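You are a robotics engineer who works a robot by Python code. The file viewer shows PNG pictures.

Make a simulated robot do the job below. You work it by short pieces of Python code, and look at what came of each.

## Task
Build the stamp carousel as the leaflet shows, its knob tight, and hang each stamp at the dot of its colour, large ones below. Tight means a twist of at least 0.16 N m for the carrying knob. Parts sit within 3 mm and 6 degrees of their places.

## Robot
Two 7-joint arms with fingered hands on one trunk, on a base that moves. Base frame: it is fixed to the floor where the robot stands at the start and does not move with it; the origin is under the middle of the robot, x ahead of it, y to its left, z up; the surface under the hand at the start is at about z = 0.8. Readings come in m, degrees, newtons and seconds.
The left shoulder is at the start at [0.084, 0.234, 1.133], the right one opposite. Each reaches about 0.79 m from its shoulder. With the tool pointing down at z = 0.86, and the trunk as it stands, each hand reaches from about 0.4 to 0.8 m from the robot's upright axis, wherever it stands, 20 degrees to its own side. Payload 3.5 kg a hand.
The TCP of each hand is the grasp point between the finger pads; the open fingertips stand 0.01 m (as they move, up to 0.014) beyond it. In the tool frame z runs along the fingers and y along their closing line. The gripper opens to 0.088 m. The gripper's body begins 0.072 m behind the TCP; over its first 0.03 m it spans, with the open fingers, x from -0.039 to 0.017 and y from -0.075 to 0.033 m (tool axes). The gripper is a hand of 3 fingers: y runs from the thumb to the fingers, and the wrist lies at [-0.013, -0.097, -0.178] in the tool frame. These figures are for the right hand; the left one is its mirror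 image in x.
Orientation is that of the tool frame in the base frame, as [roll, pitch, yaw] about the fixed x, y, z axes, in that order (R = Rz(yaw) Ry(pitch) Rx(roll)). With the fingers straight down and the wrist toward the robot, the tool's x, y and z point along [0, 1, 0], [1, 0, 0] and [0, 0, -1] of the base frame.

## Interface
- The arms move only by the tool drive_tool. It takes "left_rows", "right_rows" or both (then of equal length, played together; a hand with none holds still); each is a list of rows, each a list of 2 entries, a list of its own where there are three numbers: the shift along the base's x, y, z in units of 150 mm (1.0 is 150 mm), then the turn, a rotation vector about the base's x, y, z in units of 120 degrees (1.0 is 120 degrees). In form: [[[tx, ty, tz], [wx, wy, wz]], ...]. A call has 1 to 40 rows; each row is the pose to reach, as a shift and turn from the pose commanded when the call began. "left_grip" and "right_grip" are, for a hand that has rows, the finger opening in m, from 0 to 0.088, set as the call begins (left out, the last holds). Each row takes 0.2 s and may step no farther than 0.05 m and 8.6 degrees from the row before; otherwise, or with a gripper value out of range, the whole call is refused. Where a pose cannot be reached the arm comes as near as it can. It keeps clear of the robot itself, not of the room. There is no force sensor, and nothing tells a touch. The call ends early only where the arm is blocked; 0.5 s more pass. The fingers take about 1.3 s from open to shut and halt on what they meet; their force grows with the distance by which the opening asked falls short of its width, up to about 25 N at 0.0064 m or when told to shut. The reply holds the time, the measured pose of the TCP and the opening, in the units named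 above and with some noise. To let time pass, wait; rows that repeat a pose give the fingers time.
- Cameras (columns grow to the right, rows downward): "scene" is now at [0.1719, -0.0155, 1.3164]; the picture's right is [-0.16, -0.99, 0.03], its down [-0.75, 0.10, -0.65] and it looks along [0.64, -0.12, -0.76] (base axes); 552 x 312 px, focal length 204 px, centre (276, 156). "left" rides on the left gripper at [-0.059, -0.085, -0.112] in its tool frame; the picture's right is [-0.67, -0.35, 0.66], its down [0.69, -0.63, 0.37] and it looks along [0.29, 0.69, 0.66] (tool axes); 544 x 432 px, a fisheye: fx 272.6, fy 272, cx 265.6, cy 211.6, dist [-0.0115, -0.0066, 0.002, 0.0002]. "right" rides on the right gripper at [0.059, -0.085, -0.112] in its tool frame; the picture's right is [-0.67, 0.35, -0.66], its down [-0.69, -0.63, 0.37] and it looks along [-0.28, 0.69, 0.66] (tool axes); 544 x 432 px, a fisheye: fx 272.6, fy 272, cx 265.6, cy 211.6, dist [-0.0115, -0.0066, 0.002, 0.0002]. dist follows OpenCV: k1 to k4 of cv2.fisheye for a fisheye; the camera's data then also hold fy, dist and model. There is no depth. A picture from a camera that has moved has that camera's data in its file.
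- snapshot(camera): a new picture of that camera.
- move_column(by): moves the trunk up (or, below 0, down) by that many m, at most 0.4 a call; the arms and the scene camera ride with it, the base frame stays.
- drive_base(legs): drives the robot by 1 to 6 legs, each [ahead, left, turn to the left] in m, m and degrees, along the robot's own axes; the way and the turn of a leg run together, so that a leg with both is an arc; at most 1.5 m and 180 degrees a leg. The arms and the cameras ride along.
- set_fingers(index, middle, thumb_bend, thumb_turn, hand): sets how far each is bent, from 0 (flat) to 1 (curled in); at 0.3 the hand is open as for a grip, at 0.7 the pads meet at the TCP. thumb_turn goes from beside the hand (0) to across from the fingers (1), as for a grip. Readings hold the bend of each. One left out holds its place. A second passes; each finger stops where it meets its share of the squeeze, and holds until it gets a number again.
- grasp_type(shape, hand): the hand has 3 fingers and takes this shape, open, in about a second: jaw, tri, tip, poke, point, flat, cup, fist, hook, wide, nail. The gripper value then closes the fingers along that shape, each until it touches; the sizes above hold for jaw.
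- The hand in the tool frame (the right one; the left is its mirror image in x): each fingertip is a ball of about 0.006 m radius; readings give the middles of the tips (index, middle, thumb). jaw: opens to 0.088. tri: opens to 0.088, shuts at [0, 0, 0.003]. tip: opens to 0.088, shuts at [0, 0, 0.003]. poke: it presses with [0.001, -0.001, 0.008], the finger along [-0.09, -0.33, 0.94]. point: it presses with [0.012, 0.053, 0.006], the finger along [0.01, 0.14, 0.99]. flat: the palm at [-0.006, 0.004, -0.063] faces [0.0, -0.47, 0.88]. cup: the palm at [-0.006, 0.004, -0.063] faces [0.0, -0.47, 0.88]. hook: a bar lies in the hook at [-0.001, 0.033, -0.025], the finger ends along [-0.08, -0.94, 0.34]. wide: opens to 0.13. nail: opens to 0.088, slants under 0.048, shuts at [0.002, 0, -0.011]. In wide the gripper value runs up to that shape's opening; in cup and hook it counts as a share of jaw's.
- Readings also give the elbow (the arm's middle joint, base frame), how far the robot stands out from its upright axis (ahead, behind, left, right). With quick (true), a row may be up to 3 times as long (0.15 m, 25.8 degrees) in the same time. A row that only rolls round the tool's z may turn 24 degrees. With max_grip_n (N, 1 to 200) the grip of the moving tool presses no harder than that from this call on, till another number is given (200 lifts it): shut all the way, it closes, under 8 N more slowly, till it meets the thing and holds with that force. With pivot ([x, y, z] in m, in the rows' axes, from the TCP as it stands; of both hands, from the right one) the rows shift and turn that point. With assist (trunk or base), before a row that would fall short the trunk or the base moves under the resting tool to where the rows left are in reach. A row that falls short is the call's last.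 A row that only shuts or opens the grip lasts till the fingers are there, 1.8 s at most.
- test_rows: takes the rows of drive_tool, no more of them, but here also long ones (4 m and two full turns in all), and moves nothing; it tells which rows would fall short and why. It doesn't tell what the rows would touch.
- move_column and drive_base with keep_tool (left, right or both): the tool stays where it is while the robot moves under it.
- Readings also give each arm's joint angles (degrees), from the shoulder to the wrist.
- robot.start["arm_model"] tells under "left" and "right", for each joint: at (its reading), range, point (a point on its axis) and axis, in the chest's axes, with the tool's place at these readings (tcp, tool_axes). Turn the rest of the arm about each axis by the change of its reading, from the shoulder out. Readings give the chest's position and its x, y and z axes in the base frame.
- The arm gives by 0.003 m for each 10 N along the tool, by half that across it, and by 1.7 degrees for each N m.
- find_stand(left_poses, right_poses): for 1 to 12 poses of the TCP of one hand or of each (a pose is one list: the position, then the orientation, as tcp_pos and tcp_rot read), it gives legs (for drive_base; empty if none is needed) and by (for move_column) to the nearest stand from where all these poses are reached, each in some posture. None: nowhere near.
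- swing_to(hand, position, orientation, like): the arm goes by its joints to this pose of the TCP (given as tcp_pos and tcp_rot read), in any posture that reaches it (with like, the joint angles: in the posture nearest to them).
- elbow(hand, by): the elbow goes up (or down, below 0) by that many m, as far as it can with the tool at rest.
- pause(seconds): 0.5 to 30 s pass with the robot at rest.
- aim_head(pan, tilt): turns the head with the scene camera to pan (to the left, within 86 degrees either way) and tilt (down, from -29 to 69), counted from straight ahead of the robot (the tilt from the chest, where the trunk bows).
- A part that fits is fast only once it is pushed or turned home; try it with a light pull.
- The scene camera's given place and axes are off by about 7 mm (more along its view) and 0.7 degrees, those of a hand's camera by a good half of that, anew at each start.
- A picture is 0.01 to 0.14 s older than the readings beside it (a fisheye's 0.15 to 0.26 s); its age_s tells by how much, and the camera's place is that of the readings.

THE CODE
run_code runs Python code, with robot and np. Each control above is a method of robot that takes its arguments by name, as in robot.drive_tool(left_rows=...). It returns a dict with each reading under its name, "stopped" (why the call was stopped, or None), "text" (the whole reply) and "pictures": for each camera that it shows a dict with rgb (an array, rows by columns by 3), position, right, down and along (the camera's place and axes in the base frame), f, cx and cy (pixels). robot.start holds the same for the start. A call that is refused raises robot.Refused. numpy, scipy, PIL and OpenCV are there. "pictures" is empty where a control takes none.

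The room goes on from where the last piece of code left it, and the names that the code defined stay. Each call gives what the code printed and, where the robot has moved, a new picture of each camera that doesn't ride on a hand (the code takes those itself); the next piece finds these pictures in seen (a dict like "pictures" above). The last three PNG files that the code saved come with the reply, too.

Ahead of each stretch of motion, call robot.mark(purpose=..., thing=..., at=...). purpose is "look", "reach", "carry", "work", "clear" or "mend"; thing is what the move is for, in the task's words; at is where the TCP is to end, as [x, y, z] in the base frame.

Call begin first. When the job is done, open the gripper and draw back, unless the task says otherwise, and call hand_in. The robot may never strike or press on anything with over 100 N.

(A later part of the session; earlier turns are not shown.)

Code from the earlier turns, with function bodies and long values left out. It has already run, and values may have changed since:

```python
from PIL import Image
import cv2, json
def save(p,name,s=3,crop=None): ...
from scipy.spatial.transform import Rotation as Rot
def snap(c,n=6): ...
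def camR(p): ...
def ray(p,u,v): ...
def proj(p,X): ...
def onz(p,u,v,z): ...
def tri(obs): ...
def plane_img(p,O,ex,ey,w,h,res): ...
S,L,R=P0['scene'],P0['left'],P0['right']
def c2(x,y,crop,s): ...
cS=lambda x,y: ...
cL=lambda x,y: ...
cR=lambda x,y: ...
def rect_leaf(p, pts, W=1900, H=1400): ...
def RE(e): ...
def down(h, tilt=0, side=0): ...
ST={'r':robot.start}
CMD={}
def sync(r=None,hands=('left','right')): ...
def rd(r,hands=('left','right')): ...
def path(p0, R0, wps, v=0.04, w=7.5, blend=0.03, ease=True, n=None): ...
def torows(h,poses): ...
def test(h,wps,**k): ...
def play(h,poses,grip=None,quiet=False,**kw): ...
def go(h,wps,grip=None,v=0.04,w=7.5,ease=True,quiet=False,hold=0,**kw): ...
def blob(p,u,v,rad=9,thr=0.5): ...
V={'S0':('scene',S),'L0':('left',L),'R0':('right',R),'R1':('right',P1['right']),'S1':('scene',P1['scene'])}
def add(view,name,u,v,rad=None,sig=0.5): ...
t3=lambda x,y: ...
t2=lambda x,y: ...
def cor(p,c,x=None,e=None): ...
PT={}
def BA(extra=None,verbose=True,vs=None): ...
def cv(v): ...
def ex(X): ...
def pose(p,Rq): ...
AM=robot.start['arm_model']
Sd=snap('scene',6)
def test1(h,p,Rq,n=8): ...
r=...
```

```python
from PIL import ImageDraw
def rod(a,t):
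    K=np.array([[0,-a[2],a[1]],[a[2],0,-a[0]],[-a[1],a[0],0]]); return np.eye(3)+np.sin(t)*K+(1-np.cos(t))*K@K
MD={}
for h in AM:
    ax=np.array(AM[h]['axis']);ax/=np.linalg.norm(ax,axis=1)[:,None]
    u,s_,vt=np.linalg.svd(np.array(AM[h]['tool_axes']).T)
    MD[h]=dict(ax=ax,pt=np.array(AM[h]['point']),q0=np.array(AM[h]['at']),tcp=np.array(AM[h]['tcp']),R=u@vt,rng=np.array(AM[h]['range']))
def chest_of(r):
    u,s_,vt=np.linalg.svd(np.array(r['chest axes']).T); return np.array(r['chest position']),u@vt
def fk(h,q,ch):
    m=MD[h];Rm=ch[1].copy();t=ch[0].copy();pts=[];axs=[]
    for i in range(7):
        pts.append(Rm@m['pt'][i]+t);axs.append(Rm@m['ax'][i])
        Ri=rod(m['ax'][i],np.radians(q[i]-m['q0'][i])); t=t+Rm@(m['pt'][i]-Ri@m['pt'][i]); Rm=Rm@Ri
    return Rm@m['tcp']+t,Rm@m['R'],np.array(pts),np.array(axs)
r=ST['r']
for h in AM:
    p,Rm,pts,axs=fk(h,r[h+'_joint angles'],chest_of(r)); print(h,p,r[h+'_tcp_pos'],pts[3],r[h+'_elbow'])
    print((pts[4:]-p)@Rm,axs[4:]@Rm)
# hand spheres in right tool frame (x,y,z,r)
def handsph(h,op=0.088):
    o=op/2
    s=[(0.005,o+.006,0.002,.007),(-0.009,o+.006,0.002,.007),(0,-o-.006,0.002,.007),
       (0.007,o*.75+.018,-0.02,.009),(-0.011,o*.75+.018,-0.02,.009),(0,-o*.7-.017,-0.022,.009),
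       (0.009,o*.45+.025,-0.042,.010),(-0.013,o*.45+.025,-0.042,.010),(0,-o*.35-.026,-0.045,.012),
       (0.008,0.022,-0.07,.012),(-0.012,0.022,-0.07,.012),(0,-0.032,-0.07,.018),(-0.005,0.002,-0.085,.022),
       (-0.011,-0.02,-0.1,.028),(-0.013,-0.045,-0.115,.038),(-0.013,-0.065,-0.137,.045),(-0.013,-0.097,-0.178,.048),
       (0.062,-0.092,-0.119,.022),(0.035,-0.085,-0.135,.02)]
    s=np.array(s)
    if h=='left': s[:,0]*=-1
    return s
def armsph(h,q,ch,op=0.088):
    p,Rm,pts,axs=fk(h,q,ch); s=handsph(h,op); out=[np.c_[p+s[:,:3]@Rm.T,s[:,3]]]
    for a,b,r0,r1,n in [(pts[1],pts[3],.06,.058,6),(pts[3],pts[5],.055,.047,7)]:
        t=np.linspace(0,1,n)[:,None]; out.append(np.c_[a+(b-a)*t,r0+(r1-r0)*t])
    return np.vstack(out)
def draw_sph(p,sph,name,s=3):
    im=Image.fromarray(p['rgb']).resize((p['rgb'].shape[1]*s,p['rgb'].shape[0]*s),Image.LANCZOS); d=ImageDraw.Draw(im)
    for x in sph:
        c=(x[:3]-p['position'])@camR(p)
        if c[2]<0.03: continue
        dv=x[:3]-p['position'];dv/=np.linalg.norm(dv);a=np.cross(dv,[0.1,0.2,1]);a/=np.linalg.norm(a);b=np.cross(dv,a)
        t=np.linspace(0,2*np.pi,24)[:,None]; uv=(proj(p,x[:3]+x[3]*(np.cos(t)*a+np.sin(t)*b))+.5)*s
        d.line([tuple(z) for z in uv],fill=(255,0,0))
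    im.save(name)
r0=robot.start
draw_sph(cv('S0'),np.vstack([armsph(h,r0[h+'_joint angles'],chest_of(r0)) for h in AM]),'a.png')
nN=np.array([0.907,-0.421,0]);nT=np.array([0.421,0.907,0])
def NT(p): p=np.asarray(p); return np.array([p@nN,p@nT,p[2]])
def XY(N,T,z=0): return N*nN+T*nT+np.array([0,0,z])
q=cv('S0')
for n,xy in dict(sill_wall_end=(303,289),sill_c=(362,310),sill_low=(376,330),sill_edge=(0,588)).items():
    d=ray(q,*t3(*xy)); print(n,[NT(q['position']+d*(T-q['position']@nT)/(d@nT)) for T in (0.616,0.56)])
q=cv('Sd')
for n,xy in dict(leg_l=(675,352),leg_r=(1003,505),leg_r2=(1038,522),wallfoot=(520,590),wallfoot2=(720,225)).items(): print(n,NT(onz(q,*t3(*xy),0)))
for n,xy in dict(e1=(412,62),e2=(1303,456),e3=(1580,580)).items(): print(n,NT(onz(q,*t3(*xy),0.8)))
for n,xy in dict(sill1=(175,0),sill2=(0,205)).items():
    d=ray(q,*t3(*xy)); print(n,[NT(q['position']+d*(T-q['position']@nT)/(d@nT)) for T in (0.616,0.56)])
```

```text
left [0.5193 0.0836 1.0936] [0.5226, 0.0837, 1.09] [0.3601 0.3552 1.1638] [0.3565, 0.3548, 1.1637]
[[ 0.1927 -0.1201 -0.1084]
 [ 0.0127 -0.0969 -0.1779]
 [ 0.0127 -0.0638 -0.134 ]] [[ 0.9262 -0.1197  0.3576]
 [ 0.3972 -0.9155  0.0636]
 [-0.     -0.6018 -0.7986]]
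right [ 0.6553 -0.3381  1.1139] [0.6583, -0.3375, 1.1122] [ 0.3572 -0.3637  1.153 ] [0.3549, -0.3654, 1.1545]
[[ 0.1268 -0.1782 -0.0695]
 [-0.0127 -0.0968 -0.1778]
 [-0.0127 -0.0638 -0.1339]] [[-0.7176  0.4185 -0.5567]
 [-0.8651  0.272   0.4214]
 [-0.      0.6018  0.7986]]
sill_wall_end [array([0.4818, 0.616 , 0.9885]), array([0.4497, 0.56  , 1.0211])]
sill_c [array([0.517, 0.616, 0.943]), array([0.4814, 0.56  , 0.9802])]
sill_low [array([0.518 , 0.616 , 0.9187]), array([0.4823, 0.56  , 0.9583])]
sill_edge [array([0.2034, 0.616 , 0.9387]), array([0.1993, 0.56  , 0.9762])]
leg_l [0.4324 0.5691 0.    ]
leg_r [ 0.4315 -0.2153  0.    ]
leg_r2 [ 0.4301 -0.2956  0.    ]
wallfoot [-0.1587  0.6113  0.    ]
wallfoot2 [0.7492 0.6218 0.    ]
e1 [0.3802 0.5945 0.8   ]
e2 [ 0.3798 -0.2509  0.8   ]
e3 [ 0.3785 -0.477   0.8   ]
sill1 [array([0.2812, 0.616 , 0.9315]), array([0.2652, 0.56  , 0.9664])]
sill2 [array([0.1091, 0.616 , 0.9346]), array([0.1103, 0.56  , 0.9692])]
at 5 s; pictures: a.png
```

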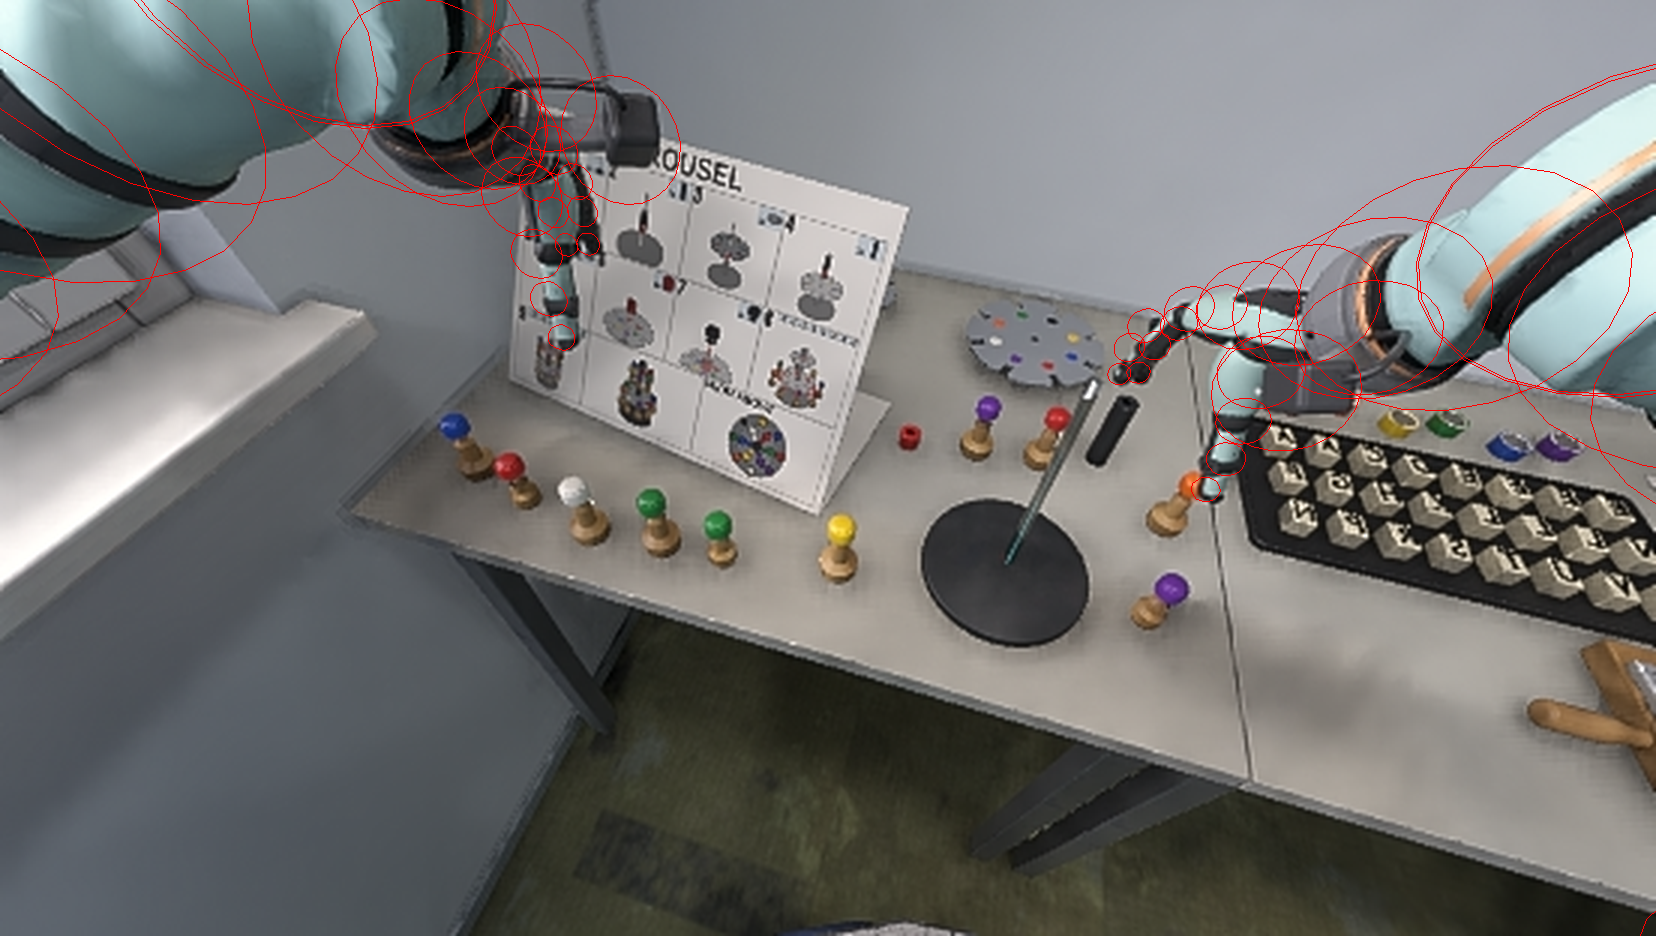

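```python
import time
LBR=np.array([0.534,-0.078,0.8]);LTR=np.array([0.653,-0.168,1.068]);LFR=np.array([0.688,-0.190,0.8]);LD=np.array([0.238,0.337,0]);LW=0.425;LD/=np.linalg.norm(LD)
LN=np.array([LD[1],-LD[0],0])
tri2=np.array([[0,0.8],[(LTR-LBR)@LN,1.068],[(LFR-LBR)@LN-0.03,0.8]])
def seg_d(P,a,b):
    ab=b-a;t=np.clip(((P-a)@ab)/(ab@ab),0,1); return np.linalg.norm(P-a-t[...,None]*ab,axis=-1)
def leaf_d(P):
    u=np.c_[(P-LBR)@LN,P[:,2]]; w=(P-LBR)@LD
    d=np.min([seg_d(u,tri2[i],tri2[(i+1)%3]) for i in range(3)],0)
    ins=np.ones(len(P),bool)
    for i in range(3):
        e=tri2[(i+1)%3]-tri2[i]; ins&=(e[0]*(u[:,1]-tri2[i][1])-e[1]*(u[:,0]-tri2[i][0]))<0
    dw=np.maximum(-w,w-LW)
    return np.where(ins,np.where(dw>0,dw,np.maximum(-d,dw)),np.hypot(d,np.maximum(dw,0)))
def box_d(Q,lo,hi):
    d=np.maximum(np.array(lo)-Q,Q-np.array(hi)); return np.linalg.norm(np.maximum(d,0),axis=1)+np.minimum(d.max(1),0)
def cyl_d(P,c,r,z0,z1):
    d=np.c_[np.hypot(P[:,0]-c[0],P[:,1]-c[1])-r,np.maximum(z0-P[:,2],P[:,2]-z1)]; return np.linalg.norm(np.maximum(d,0),axis=1)+np.minimum(d.max(1),0)
OB={}
for n in ['Lp','Lr','Ly','Lg','Lw','Lb']: OB[n]=(PT[n][:2].copy(),0.017,0.8,0.88)
for n in ['sg','sr','sp','sy']: OB[n]=(PT[n][:2].copy(),0.014,0.8,0.867)
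OB.update(Lo=(np.array([0.479,-0.437]),.017,.8,.88),Lk=(np.array([0.921,-0.003]),.017,.8,.88),sw=(np.array([0.972,0.14]),.014,.8,.867),sb=(np.array([1.089,0.121]),.014,.8,.867),
  slS=(np.array([1.004,0.006]),.011,.8,.862),knob=(np.array([1.028,0.059]),.016,.8,.835),slL=(PT['slL'][:2].copy(),.011,.8,.892),red=(PT['red'][:2].copy(),.011,.8,.822),
  D=(PT['Dc'][:2].copy(),.089,.815,.822),d=(PT['dc'][:2].copy(),.061,.815,.822),post=(np.array([0.455,-0.252]),.005,.8,1.045),base=(np.array([0.455,-0.252]),.08,.8,.812))
def env(sph,skip=()):
    P=sph[:,:3];Q=np.c_[P@nN,P@nT,P[:,2]]
    D=dict(table=box_d(Q,[0.38,-2,0.76],[1.1,0.6,0.8]),back=0.998-Q[:,0],wall=0.612-Q[:,1],sill=box_d(Q,[-1,0.555,0.94],[0.49,0.7,0.99]),leaf=leaf_d(P),tray=box_d(Q,[0.6,-0.8,0.8],[0.95,-0.27,0.845]))
    for n,o in OB.items(): D[n]=cyl_d(P,*o)
    return {k:v-sph[:,3] for k,v in D.items() if k not in skip}
def clear(h,q,ch,op=0.05,skip=(),k=4):
    e=env(armsph(h,q,ch,op),skip); l=sorted((round(float(v.min())*1000),n,int(v.argmin())) for n,v in e.items()); return l[:k]
CH0=chest_of(robot.start)
def chest_at(x,y,hd,dz=0,ch0=None):
    ch0=ch0 or CH0
    Rz=Rot.from_euler('z',hd,degrees=True).as_matrix(); return (Rz@ch0[0]+[x,y,dz],Rz@ch0[1])
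def jac(p,pts,axs): return np.vstack([np.cross(axs,p-pts).T,axs.T])
def ik(h,p,Rq,ch,q,it=60,mar=4,null=None):
    Rt=Rq.as_matrix() if hasattr(Rq,'as_matrix') else Rq; q=np.array(q,float); lo,hi=MD[h]['rng'][:,0]+mar,MD[h]['rng'][:,1]-mar
    for i in range(it):
        pp,Rm,pts,axs=fk(h,q,ch); e=np.r_[p-pp,0.25*cv2.Rodrigues(Rt@Rm.T)[0].ravel()]
        if np.linalg.norm(e)<2e-4: return q,True
        J=jac(pp,pts,axs);J[3:]*=0.25
        act=np.ones(7)
        for _ in range(2):
            Ja=J*act; dq=Ja.T@np.linalg.solve(Ja@Ja.T+(0.01**2+0.02*e@e)*np.eye(6),e)
            bad=((q<=lo+1e-6)&(dq<0))|((q>=hi-1e-6)&(dq>0))
            if not bad.any(): break
            act[bad]=0
        m=np.abs(dq).max()
        if m>0.4: dq*=0.4/m
        q=np.clip(q+np.degrees(dq),lo,hi)
    return q,False
def manifold(h,p,Rq,ch,q,step=6,n=25):
    out=[q]
    for sg in (1,-1):
        qq=q.copy();prev=None;br=[]
        for i in range(n):
            pp,Rm,pts,axs=fk(h,qq,ch); nv=np.linalg.svd(jac(pp,pts,axs))[2][-1]
            nv=nv*(sg*np.sign(nv[2]+1e-9) if prev is None else np.sign(nv@prev)); prev=nv
            q2,ok=ik(h,p,Rq,ch,qq+nv*step,it=8)
            if not ok or np.abs(q2-qq).max()<step*0.15: break
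            qq=q2;br.append(qq)
        out=out+br if sg==1 else br[::-1]+out
    return out
rng_=np.random.default_rng(0)
SEED=[[60,50,-20,80,105,-125,60],[70,80,-30,60,90,-100,30],[30,90,0,80,90,-90,90],[90,40,-40,60,110,-120,0],[60,60,0,80,-100,120,-60],[60,90,0,60,-60,90,-100]]
def bodyd(sph,ch):
    Q=(sph[:,:3]-ch[0])@ch[1]
    keep=np.r_[np.arange(19),np.arange(25,len(sph))]
    return min((box_d(Q,[-0.1,-0.15,-0.5],[0.16,0.15,0.06])-sph[:,3])[keep].min(),(np.linalg.norm(Q-[0.05,0,0.22],axis=1)-0.11-sph[:,3])[keep].min())
def best(h,p,Rq,ch,op=0.05,skip=(),seeds=SEED[:4],allq=False):
    res=[]
    for s in seeds:
        q,ok=ik(h,np.array(p),Rq,ch,s)
        if not ok or any(np.abs(q-r[1]).max()<12 for r in res): continue
        for qq in manifold(h,np.array(p),Rq,ch,q,step=10,n=14):
            sp=armsph(h,qq,ch,op); e=env(sp,skip); c=min(min(v[13:].min() for v in e.values()),bodyd(sp,ch)+0.02)
            res.append((c,qq))
    if not res: return (-1,None) if not allq else []
    res.sort(key=lambda x:-x[0]); return res if allq else res[0]
t0=time.time()
for (N,T,hd,dz) in [(0.16,0.25,-85,0.0),(0.16,0.25,-85,0.08),(0.16,0.25,-85,0.16),(0.14,0.25,-70,0.08),(0.12,0.25,-85,0.08)]:
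    x,y,_=XY(N,T); ch=chest_at(x,y,hd,dz); print('stand',N,T,hd,dz,'shoulder',NT(fk('left',SEED[0],ch)[2][1]))
    for nm in ['slS','sb']:
        row=[]
        for hh in range(-145,100,30):
            c,q=best('left',[*OB[nm][0],0.852],down(hh),ch,skip=(nm,)); row.append((hh,int(c*1000)))
        print(nm,row)
print(time.time()-t0)
```

```text
stand 0.16 0.25 -85 0.0 shoulder [0.4061 0.2988 1.1212]
slS [(-145, -1000), (-115, -49), (-85, -36), (-55, -20), (-25, 9), (5, 19), (35, 39), (65, 6), (95, -31)]
sb [(-145, -1000), (-115, -1000), (-85, -1000), (-55, -64), (-25, -17), (5, 6), (35, 22), (65, -22), (95, -1000)]
stand 0.16 0.25 -85 0.08 shoulder [0.4061 0.2988 1.2012]
slS [(-145, -1000), (-115, -28), (-85, -22), (-55, 14), (-25, 0), (5, 16), (35, 39), (65, 6), (95, -31)]
sb [(-145, -1000), (-115, -1000), (-85, -1000), (-55, -64), (-25, -17), (5, 15), (35, 26), (65, -22), (95, -1000)]
stand 0.16 0.25 -85 0.16 shoulder [0.4061 0.2988 1.2812]
slS [(-145, -1000), (-115, -1000), (-85, -13), (-55, 23), (-25, 6), (5, 24), (35, 50), (65, 6), (95, -1000)]
sb [(-145, -1000), (-115, -1000), (-85, -1000), (-55, -1000), (-25, -17), (5, 13), (35, 27), (65, -1000), (95, -1000)]
stand 0.14 0.25 -70 0.08 shoulder [0.3651 0.3608 1.2012]
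slS [(-145, -1000), (-115, -1000), (-85, -29), (-55, -19), (-25, -16), (5, -1), (35, 21), (65, 6), (95, -1000)]
sb [(-145, -1000), (-115, -1000), (-85, -1000), (-55, -64), (-25, -17), (5, -9), (35, 5), (65, -1000), (95, -1000)]
stand 0.12 0.25 -85 0.08 shoulder [0.3661 0.2988 1.2012]
slS [(-145, -1000), (-115, -1000), (-85, -37), (-55, -22), (-25, -6), (5, 4), (35, 24), (65, 6), (95, -1000)]
sb [(-145, -1000), (-115, -1000), (-85, -1000), (-55, -1000), (-25, -28), (5, -6), (35, 2), (65, -1000), (95, -1000)]
13.654075145721436
at 5 s; pictures: none, as the robot has not moved
```

```python
save(S,'a.png',10,(230,280,370,312))
save(L,'b.png',8,(430,300,544,432))
save(R,'c.png',8,(0,270,90,410))
```

```text
at 5 s; pictures: a.png, b.png, c.png
```

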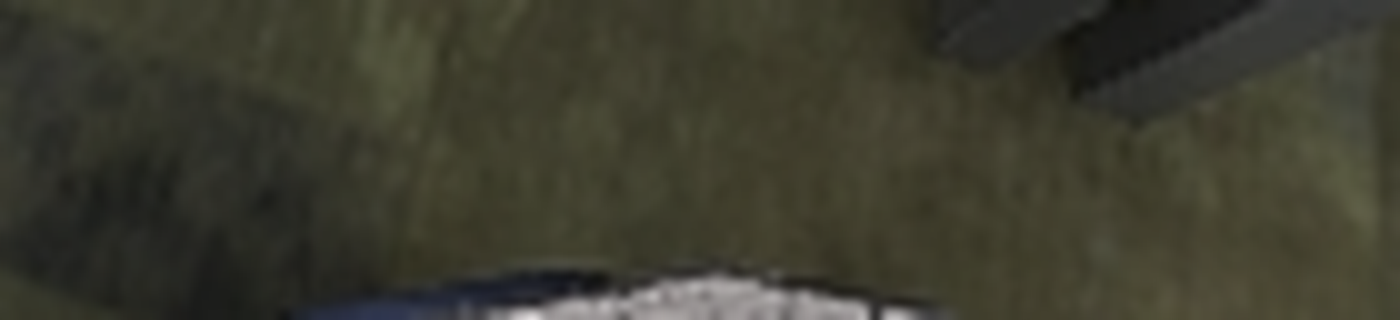

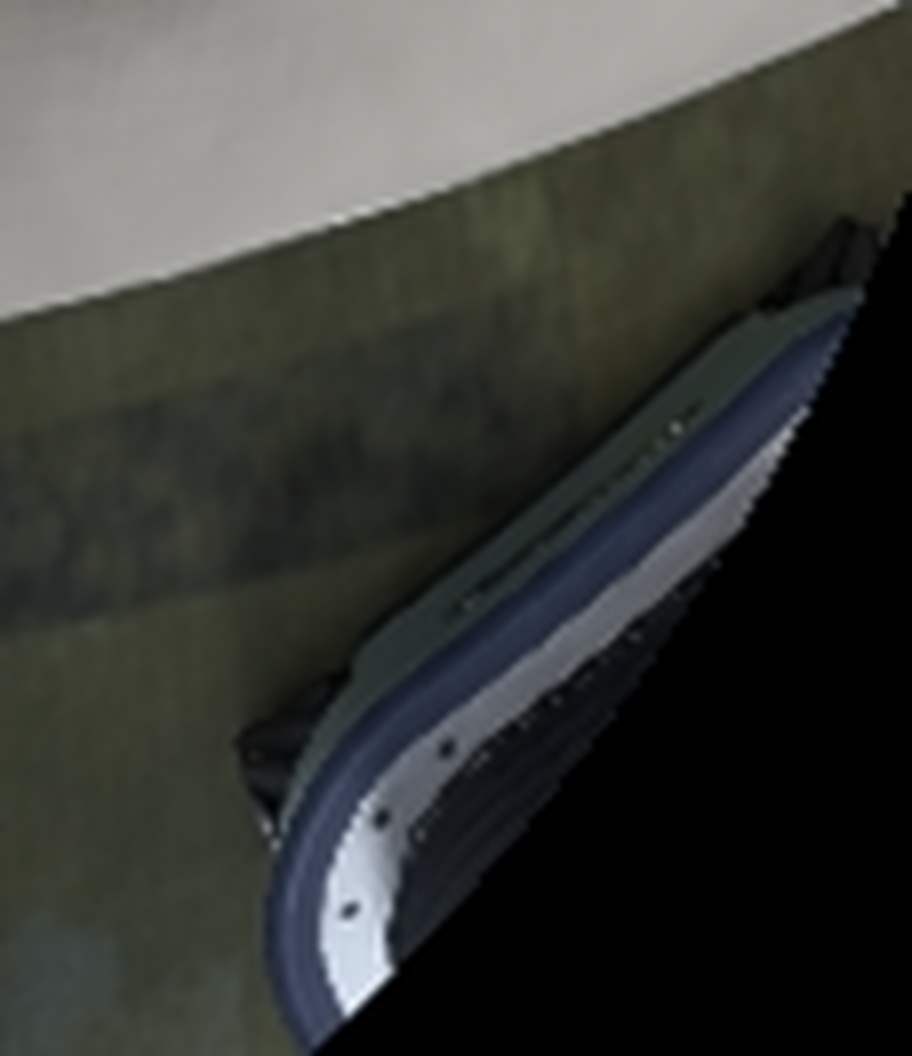

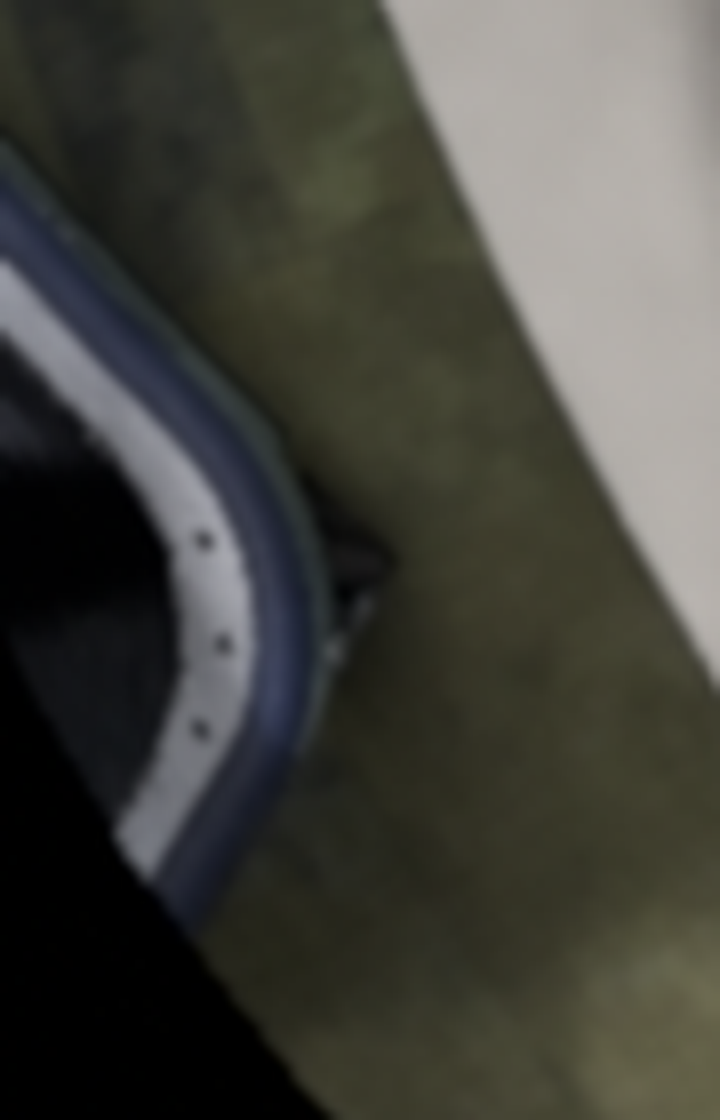

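```python
print(tri([(cv('S0'),302,307.3),(cv('Sd'),313,166.5)]))
robot.mark(purpose='look',thing='free room to the right of the robot',at=list(map(float,CMD['right'][0])))
r=robot.aim_head(pan=-86,tilt=15); ST['r']=r
Sr=snap('scene',3); save(Sr,'a.png',2)
# check min-norm IK against the first move
def sim(h,poses,q,ch,null=None):
    out=[]
    for p,Rq in poses:
        q,ok=ik(h,p,Rq,ch,q,mar=1); out.append((q,ok))
    return out
r0=robot.start
ps=path(np.array(r0['right_tcp_pos']),RE(r0['right_tcp_rot']),[([0.41,-0.29,1.10],down(8)),([0.66,-0.34,1.11],down(50))],v=0.01,w=2)
q=sim('right',ps,r0['right_joint angles'],CH0)[-1][0]; print(q,fk('right',q,CH0)[2][3],r['right_joint angles'],r['right_elbow'])
```

```text
(array([ 0.1888, -0.0813,  0.8696]), [array([-1. , -0.3]), array([0.8, 0.3])])
[  91.1522   45.0393   -2.3302   34.7622  102.4543 -125.4332   -5.3354] [ 0.3596 -0.3574  1.1578] [89.7, 46.0, -3.9, 38.6, 105.8, -126.2, -2.4] [0.3549, -0.3654, 1.1545]
at 7 s; pictures: scene, a.png
```

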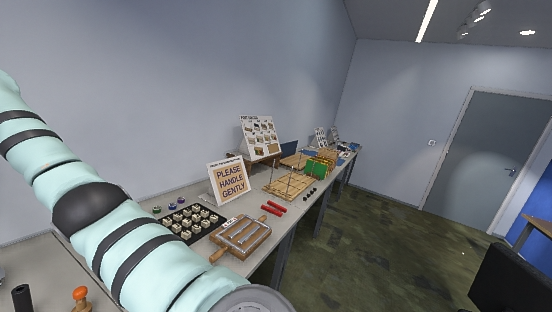

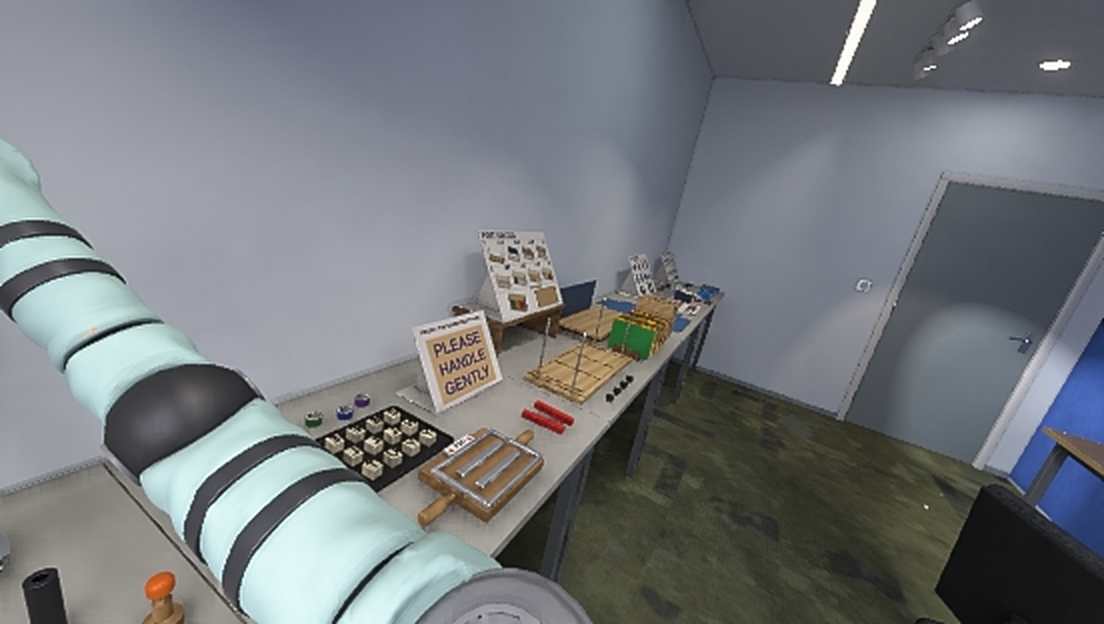

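```python
for z in (0.8,0.9,1.0,1.1): print(z,[NT(onz(Sr,*t2(*xy),z)) for xy in [(985,487),(1100,572)]])
def lean(hd,fore=0,left=0):
    # left>0: top of hand leans to the left of heading
    return down(hd,fore,-left)
print(lean(0,0,25).as_matrix()[:,2])
STB=(0.16,0.25,-85)
x,y,_=XY(*STB[:2]); chB=chest_at(x,y,STB[2],0.14)
t0=time.time()
POST=np.array([0.455,-0.252])
for lf,fo in [(27,0),(27,-15),(-35,0),(0,0)]:
    row=[]
    for hh in range(-70,100,20):
        c,q=best('left',[*OB['slS'][0],0.848],lean(hh,fo,lf),chB,skip=('slS',)); row.append((hh,int(c*1000)))
    print(lf,fo,'pick',row)
    for z in (1.1,0.86):
        row=[]
        for hh in range(-150,50,20):
            c,q=best('left',[*POST,z],lean(hh,fo,lf),chB,skip=('post','base')); row.append((hh,int(c*1000)))
        print('   post',z,row)
print(time.time()-t0)
```

```text
0.8 [array([-0.5802, -1.5853,  0.8   ]), array([-0.6846, -1.3191,  0.8   ])]
0.9 [array([-0.4557, -1.3172,  0.9   ]), array([-0.5419, -1.0975,  0.9   ])]
1.0 [array([-0.3312, -1.0491,  1.    ]), array([-0.3991, -0.8759,  1.    ])]
1.1 [array([-0.2068, -0.781 ,  1.1   ]), array([-0.2564, -0.6544,  1.1   ])]
[ 0.     -0.4226 -0.9063]
27 0 pick [(-70, -1000), (-50, -42), (-30, -45), (-10, -12), (10, -35), (30, -4), (50, 11), (70, 24), (90, 25)]
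   post 1.1 [(-150, 165), (-130, 154), (-110, 146), (-90, 149), (-70, -1000), (-50, -1000), (-30, -1000), (-10, -1000), (10, -1000), (30, 154)]
   post 0.86 [(-150, 42), (-130, 19), (-110, 14), (-90, 27), (-70, 54), (-50, 55), (-30, 52), (-10, 31), (10, -4), (30, 109)]
27 -15 pick [(-70, -1000), (-50, -1000), (-30, -26), (-10, -18), (10, 6), (30, 6), (50, 13), (70, 23), (90, 27)]
   post 1.1 [(-150, 198), (-130, 187), (-110, 171), (-90, 164), (-70, 165), (-50, 19), (-30, -1000), (-10, -1000), (10, -1000), (30, 134)]
   post 0.86 [(-150, 47), (-130, 41), (-110, 30), (-90, 22), (-70, 35), (-50, 56), (-30, 55), (-10, 48), (10, 15), (30, 91)]
-35 0 pick [(-70, -28), (-50, -10), (-30, 12), (-10, 38), (10, 46), (30, 22), (50, -1000), (70, -1000), (90, -1000)]
   post 1.1 [(-150, -1000), (-130, -1000), (-110, -1000), (-90, 105), (-70, 137), (-50, 159), (-30, 174), (-10, -1000), (10, -1000), (30, -1000)]
   post 0.86 [(-150, 19), (-130, 31), (-110, 72), (-90, 100), (-70, 100), (-50, 91), (-30, 69), (-10, 38), (10, 33), (30, -1000)]
0 0 pick [(-70, -9), (-50, 19), (-30, -1), (-10, 11), (10, 24), (30, 42), (50, 32), (70, -1), (90, -27)]
   post 1.1 [(-150, 165), (-130, 139), (-110, 132), (-90, 112), (-70, 109), (-50, 116), (-30, 124), (-10, -1000), (10, -1000), (30, 188)]
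   post 0.86 [(-150, 23), (-130, 33), (-110, 52), (-90, 60), (-70, 98), (-50, 44), (-30, 49), (-10, 37), (10, -17), (30, 90)]
13.088615655899048
at 7 s; pictures: none, as the robot has not moved
```

```python
robot.mark(purpose='reach',thing='short sleeve',at=[1.004,0.006,0.85])
r=robot.move_column(by=0.14); rd(r); print(r['chest position'],r['chest axes'],r['stands out'],r['trunk travel left (down, up)'],r['robot x, y, heading'])
sync(r)
```

```text
left t 9.0 [0.5227, 0.0829, 1.2297] [-179.6, -0.2, 90.0] open 0.0878 J [100.5, 50.9, -71.0, 99.2, 103.7, -100.7, 102.2] elb [0.3039, 0.3538, 1.3716]
right t 9.0 [0.6373, -0.3381, 1.3018] [177.1, 3.2, 139.9] open 0.0875 J [97.9, 42.6, -7.6, 15.6, 96.4, -115.7, -19.1] elb [0.3127, -0.3353, 1.3744]
[-0.0149, -0.0007, 1.2639] [[0.9991, 0.0, -0.0413], [0.0, 1.0, 0.0008], [0.0413, -0.0008, 0.9991]] [0.689, 0.23, 0.413, 0.48] [-0.34, 0.115] [0.0008, 0.0005, -0.4]
at 9 s; pictures: scene
```

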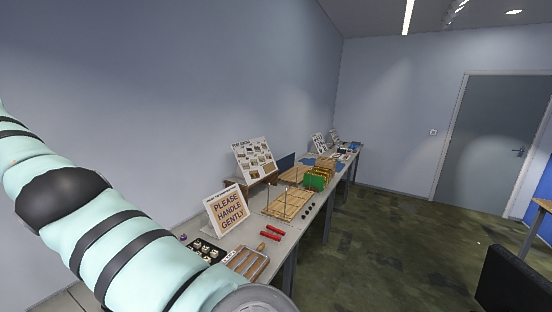

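```python
def chest_rel(r):
    c,M=chest_of(r); x,y,hd=r['robot x, y, heading']; Rz=Rot.from_euler('z',-hd,degrees=True).as_matrix()
    return Rz@(c-[x,y,0]),Rz@M
print(chest_rel(robot.start))
CHU=chest_of(r)
t0=time.time()
for st in [(0.16,0.22,-85),(0.18,0.22,-85),(0.16,0.27,-85),(0.16,0.22,-100),(0.18,0.26,-100),(0.16,0.17,-75)]:
    x,y,_=XY(*st[:2]); ch=chest_at(x,y,st[2],0,CHU); print(st,'shoulder',NT(fk('left',SEED[0],ch)[2][1]))
    for lf,fo in [(-35,0),(-35,15)]:
        row=[]
        for hh in range(-30,40,15):
            c,q=best('left',[*OB['slS'][0],0.848],lean(hh,fo,lf),ch,skip=('slS',)); row.append((hh,int(c*1000)))
        print('  ',lf,fo,'pick',row)
    row=[]
    for hh in range(-15,70,15):
        c,q=best('left',[*OB['knob'][0],0.825],lean(hh),ch,skip=('slS','knob')); row.append((hh,int(c*1000)))
    print('   knob',row)
print(time.time()-t0)
r=robot.aim_head(pan=32,tilt=55); ST['r']=r
```

```text
(array([ 0.0252, -0.0009,  1.1203]), array([[ 0.9847, -0.007 ,  0.174 ],
       [ 0.007 ,  1.    ,  0.0004],
       [-0.174 ,  0.0008,  0.9847]]))
(0.16, 0.22, -85) shoulder [0.3854 0.3047 1.272 ]
   -35 0 pick [(-30, 7), (-15, 26), (0, 35), (15, 27), (30, -1000)]
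   -35 15 pick [(-30, -28), (-15, -4), (0, 10), (15, 23), (30, 1)]
   knob [(-15, -22), (0, -9), (15, 4), (30, 15), (45, 21), (60, 14)]
(0.18, 0.22, -85) shoulder [0.4054 0.3047 1.272 ]
   -35 0 pick [(-30, 13), (-15, 35), (0, 43), (15, 42), (30, 16)]
   -35 15 pick [(-30, -22), (-15, 1), (0, 21), (15, 33), (30, 31)]
   knob [(-15, -17), (0, -3), (15, 10), (30, 25), (45, 33), (60, 14)]
(0.16, 0.27, -85) shoulder [0.3854 0.3547 1.272 ]
   -35 0 pick [(-30, 8), (-15, 25), (0, 33), (15, 21), (30, -1000)]
   -35 15 pick [(-30, -26), (-15, -3), (0, 8), (15, 18), (30, -14)]
   knob [(-15, -18), (0, -7), (15, 5), (30, 17), (45, 22), (60, 14)]
(0.16, 0.22, -100) shoulder [0.3996 0.2435 1.272 ]
   -35 0 pick [(-30, 18), (-15, 35), (0, 43), (15, 42), (30, -1000)]
   -35 15 pick [(-30, -15), (-15, 6), (0, 22), (15, 33), (30, 29)]
   knob [(-15, 0), (0, 8), (15, 18), (30, 25), (45, 31), (60, 14)]
(0.18, 0.26, -100) shoulder [0.4196 0.2835 1.272 ]
   -35 0 pick [(-30, 24), (-15, 35), (0, 43), (15, 42), (30, 22)]
   -35 15 pick [(-30, -9), (-15, 11), (0, 22), (15, 33), (30, 33)]
   knob [(-15, 9), (0, 5), (15, 27), (30, 37), (45, 41), (60, 14)]
(0.16, 0.17, -75) shoulder [0.3672 0.2926 1.272 ]
   -35 0 pick [(-30, 0), (-15, 15), (0, 22), (15, -1000), (30, -1000)]
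   -35 15 pick [(-30, -37), (-15, -11), (0, 0), (15, 6), (30, -1000)]
   knob [(-15, -29), (0, -18), (15, -4), (30, 0), (45, 3), (60, -1000)]
9.683875322341919
at 11 s; pictures: scene
```

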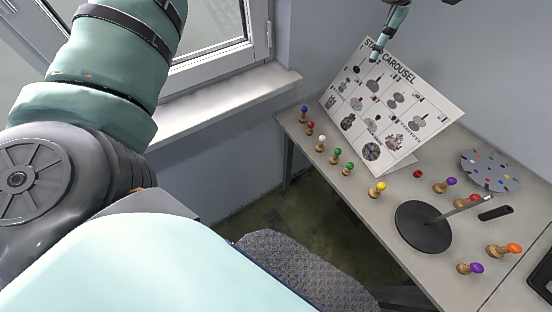

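```python
Su=snap('scene',6); V['Su']=('scene',Su)
ims=[]
for z in (0.7,0.8,0.87,1.0):
    a=plane_img(cv('Sd'),[0.35,0.25,z],[0,-1,0],[-1,0,0],0.5,0.35,0.0012); b=plane_img(cv('Su'),[0.35,0.25,z],[0,-1,0],[-1,0,0],0.5,0.35,0.0012)
    for im in (a,b):
        for k in range(0,8):
            yy=int(k*0.05/0.0012); cv2.line(im,(0,yy),(420,yy),(255,255,0),1); cv2.putText(im,'%.2f'%(0.35-k*0.05),(0,yy+12),0,0.4,(255,255,255))
        for k in range(0,10): xx=int(k*0.05/0.0012); cv2.line(im,(xx,0),(xx,300),(120,120,0),1)
    ims.append(np.vstack([a,b]))
Image.fromarray(np.hstack(ims)).save('a.png'); save(Su,'b.png',3)
```

```text
at 11 s; pictures: a.png, b.png
```

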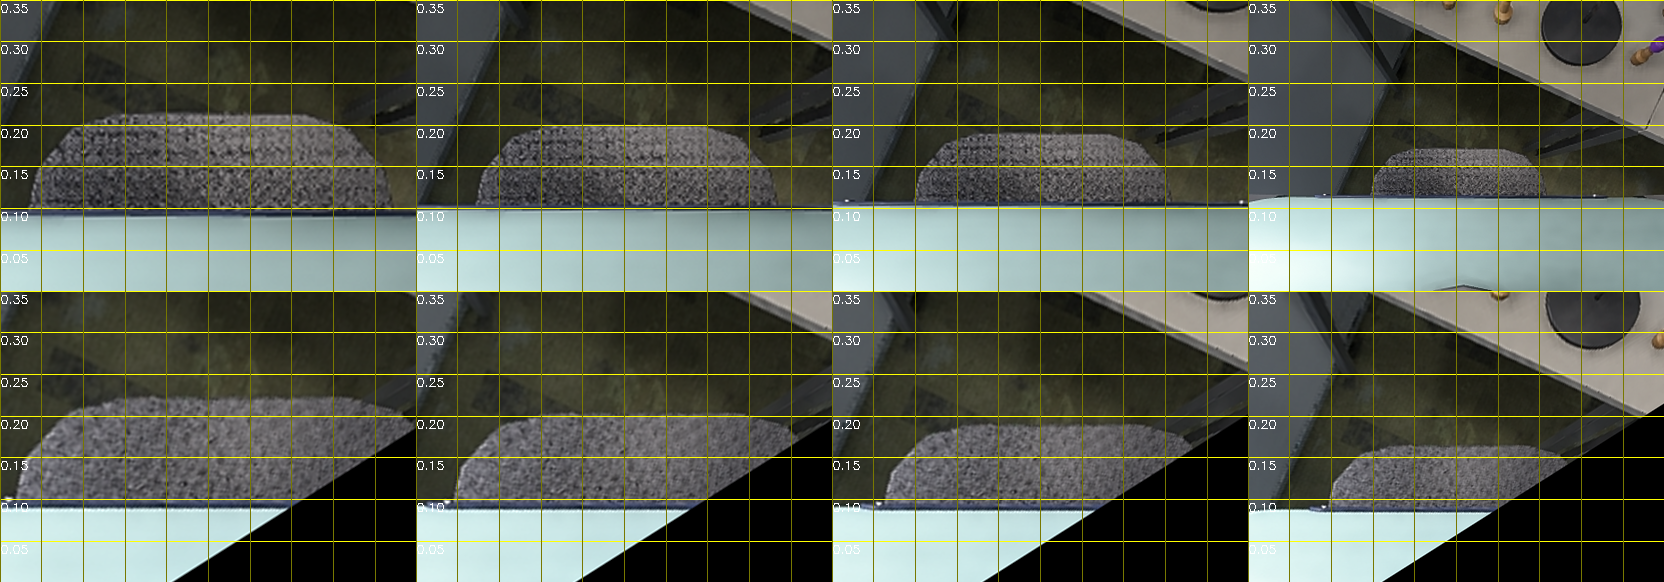

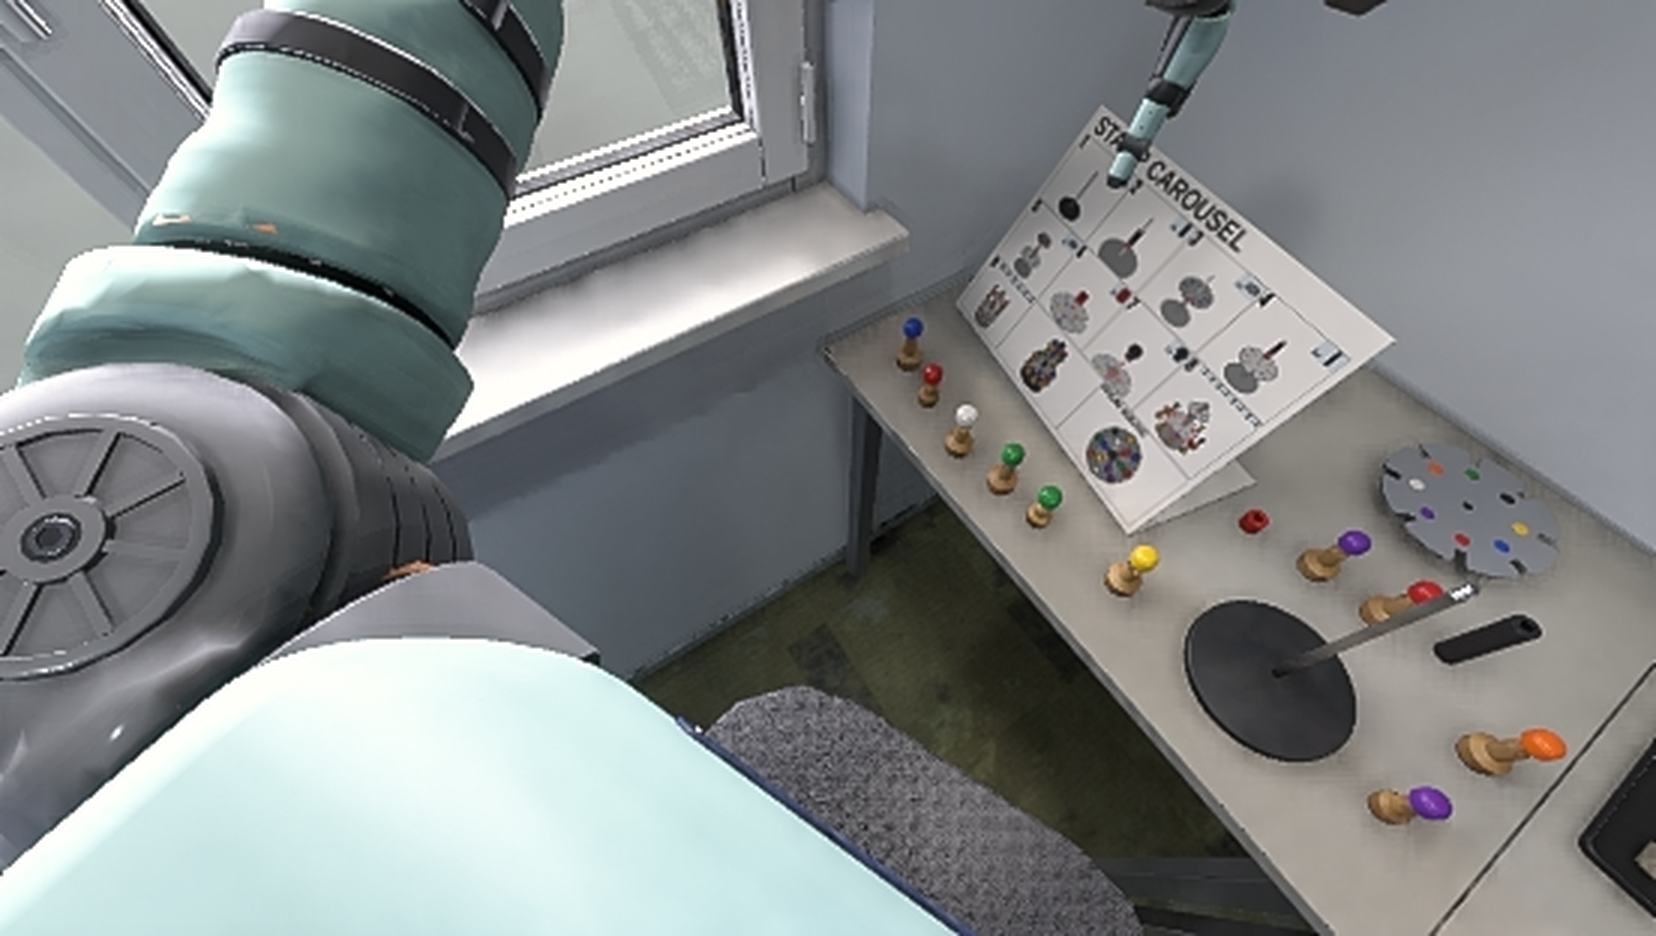

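```python
def leg_to(x,y,hd):
    x0,y0,h0=ST['r']['robot x, y, heading']; a=np.radians(h0)
    d=np.array([[np.cos(a),np.sin(a)],[-np.sin(a),np.cos(a)]])@[x-x0,y-y0]; th=np.radians(hd-h0)
    if abs(th)>1e-4:
        k=(th/2)/np.sin(th/2); d=k*np.array([[np.cos(th/2),np.sin(th/2)],[-np.sin(th/2),np.cos(th/2)]])@d
    return [float(d[0]),float(d[1]),float(np.degrees(th))]
x,y,_=XY(0.165,0.245); lg=leg_to(x,y,-97); print(x,y,lg)
robot.mark(purpose='reach',thing='short sleeve',at=[1.004,0.006,0.85])
r=robot.drive_base(legs=[lg]); rd(r); sync(r); print(r['robot x, y, heading'],NT([*r['robot x, y, heading'][:2],0]),r['chest position'])
P2={c:snap(c,6) for c in ['scene','left']}
save(P2['scene'],'a.png',3); save(P2['left'],'b.png',2.5)
```

```text
0.2528 0.15275 [0.058643524126811016, 0.3272038476425723, -96.6]
left t 15.8 [0.271, -0.3778, 1.2305] [-179.8, -0.2, -6.8] open 0.0878 J [100.6, 51.0, -70.9, 99.2, 103.8, -100.8, 102.2] elb [0.5684, -0.1908, 1.3716]
right t 15.8 [-0.1628, -0.4392, 1.3039] [177.0, 3.2, 43.0] open 0.0875 J [98.0, 42.7, -7.6, 15.6, 96.4, -115.8, -19.0] elb [-0.1182, -0.1189, 1.375]
[0.2528, 0.1526, -96.7] [0.165  0.2448 0.    ] [0.2508, 0.1658, 1.2623]
at 16 s; pictures: scene, a.png, b.png
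```

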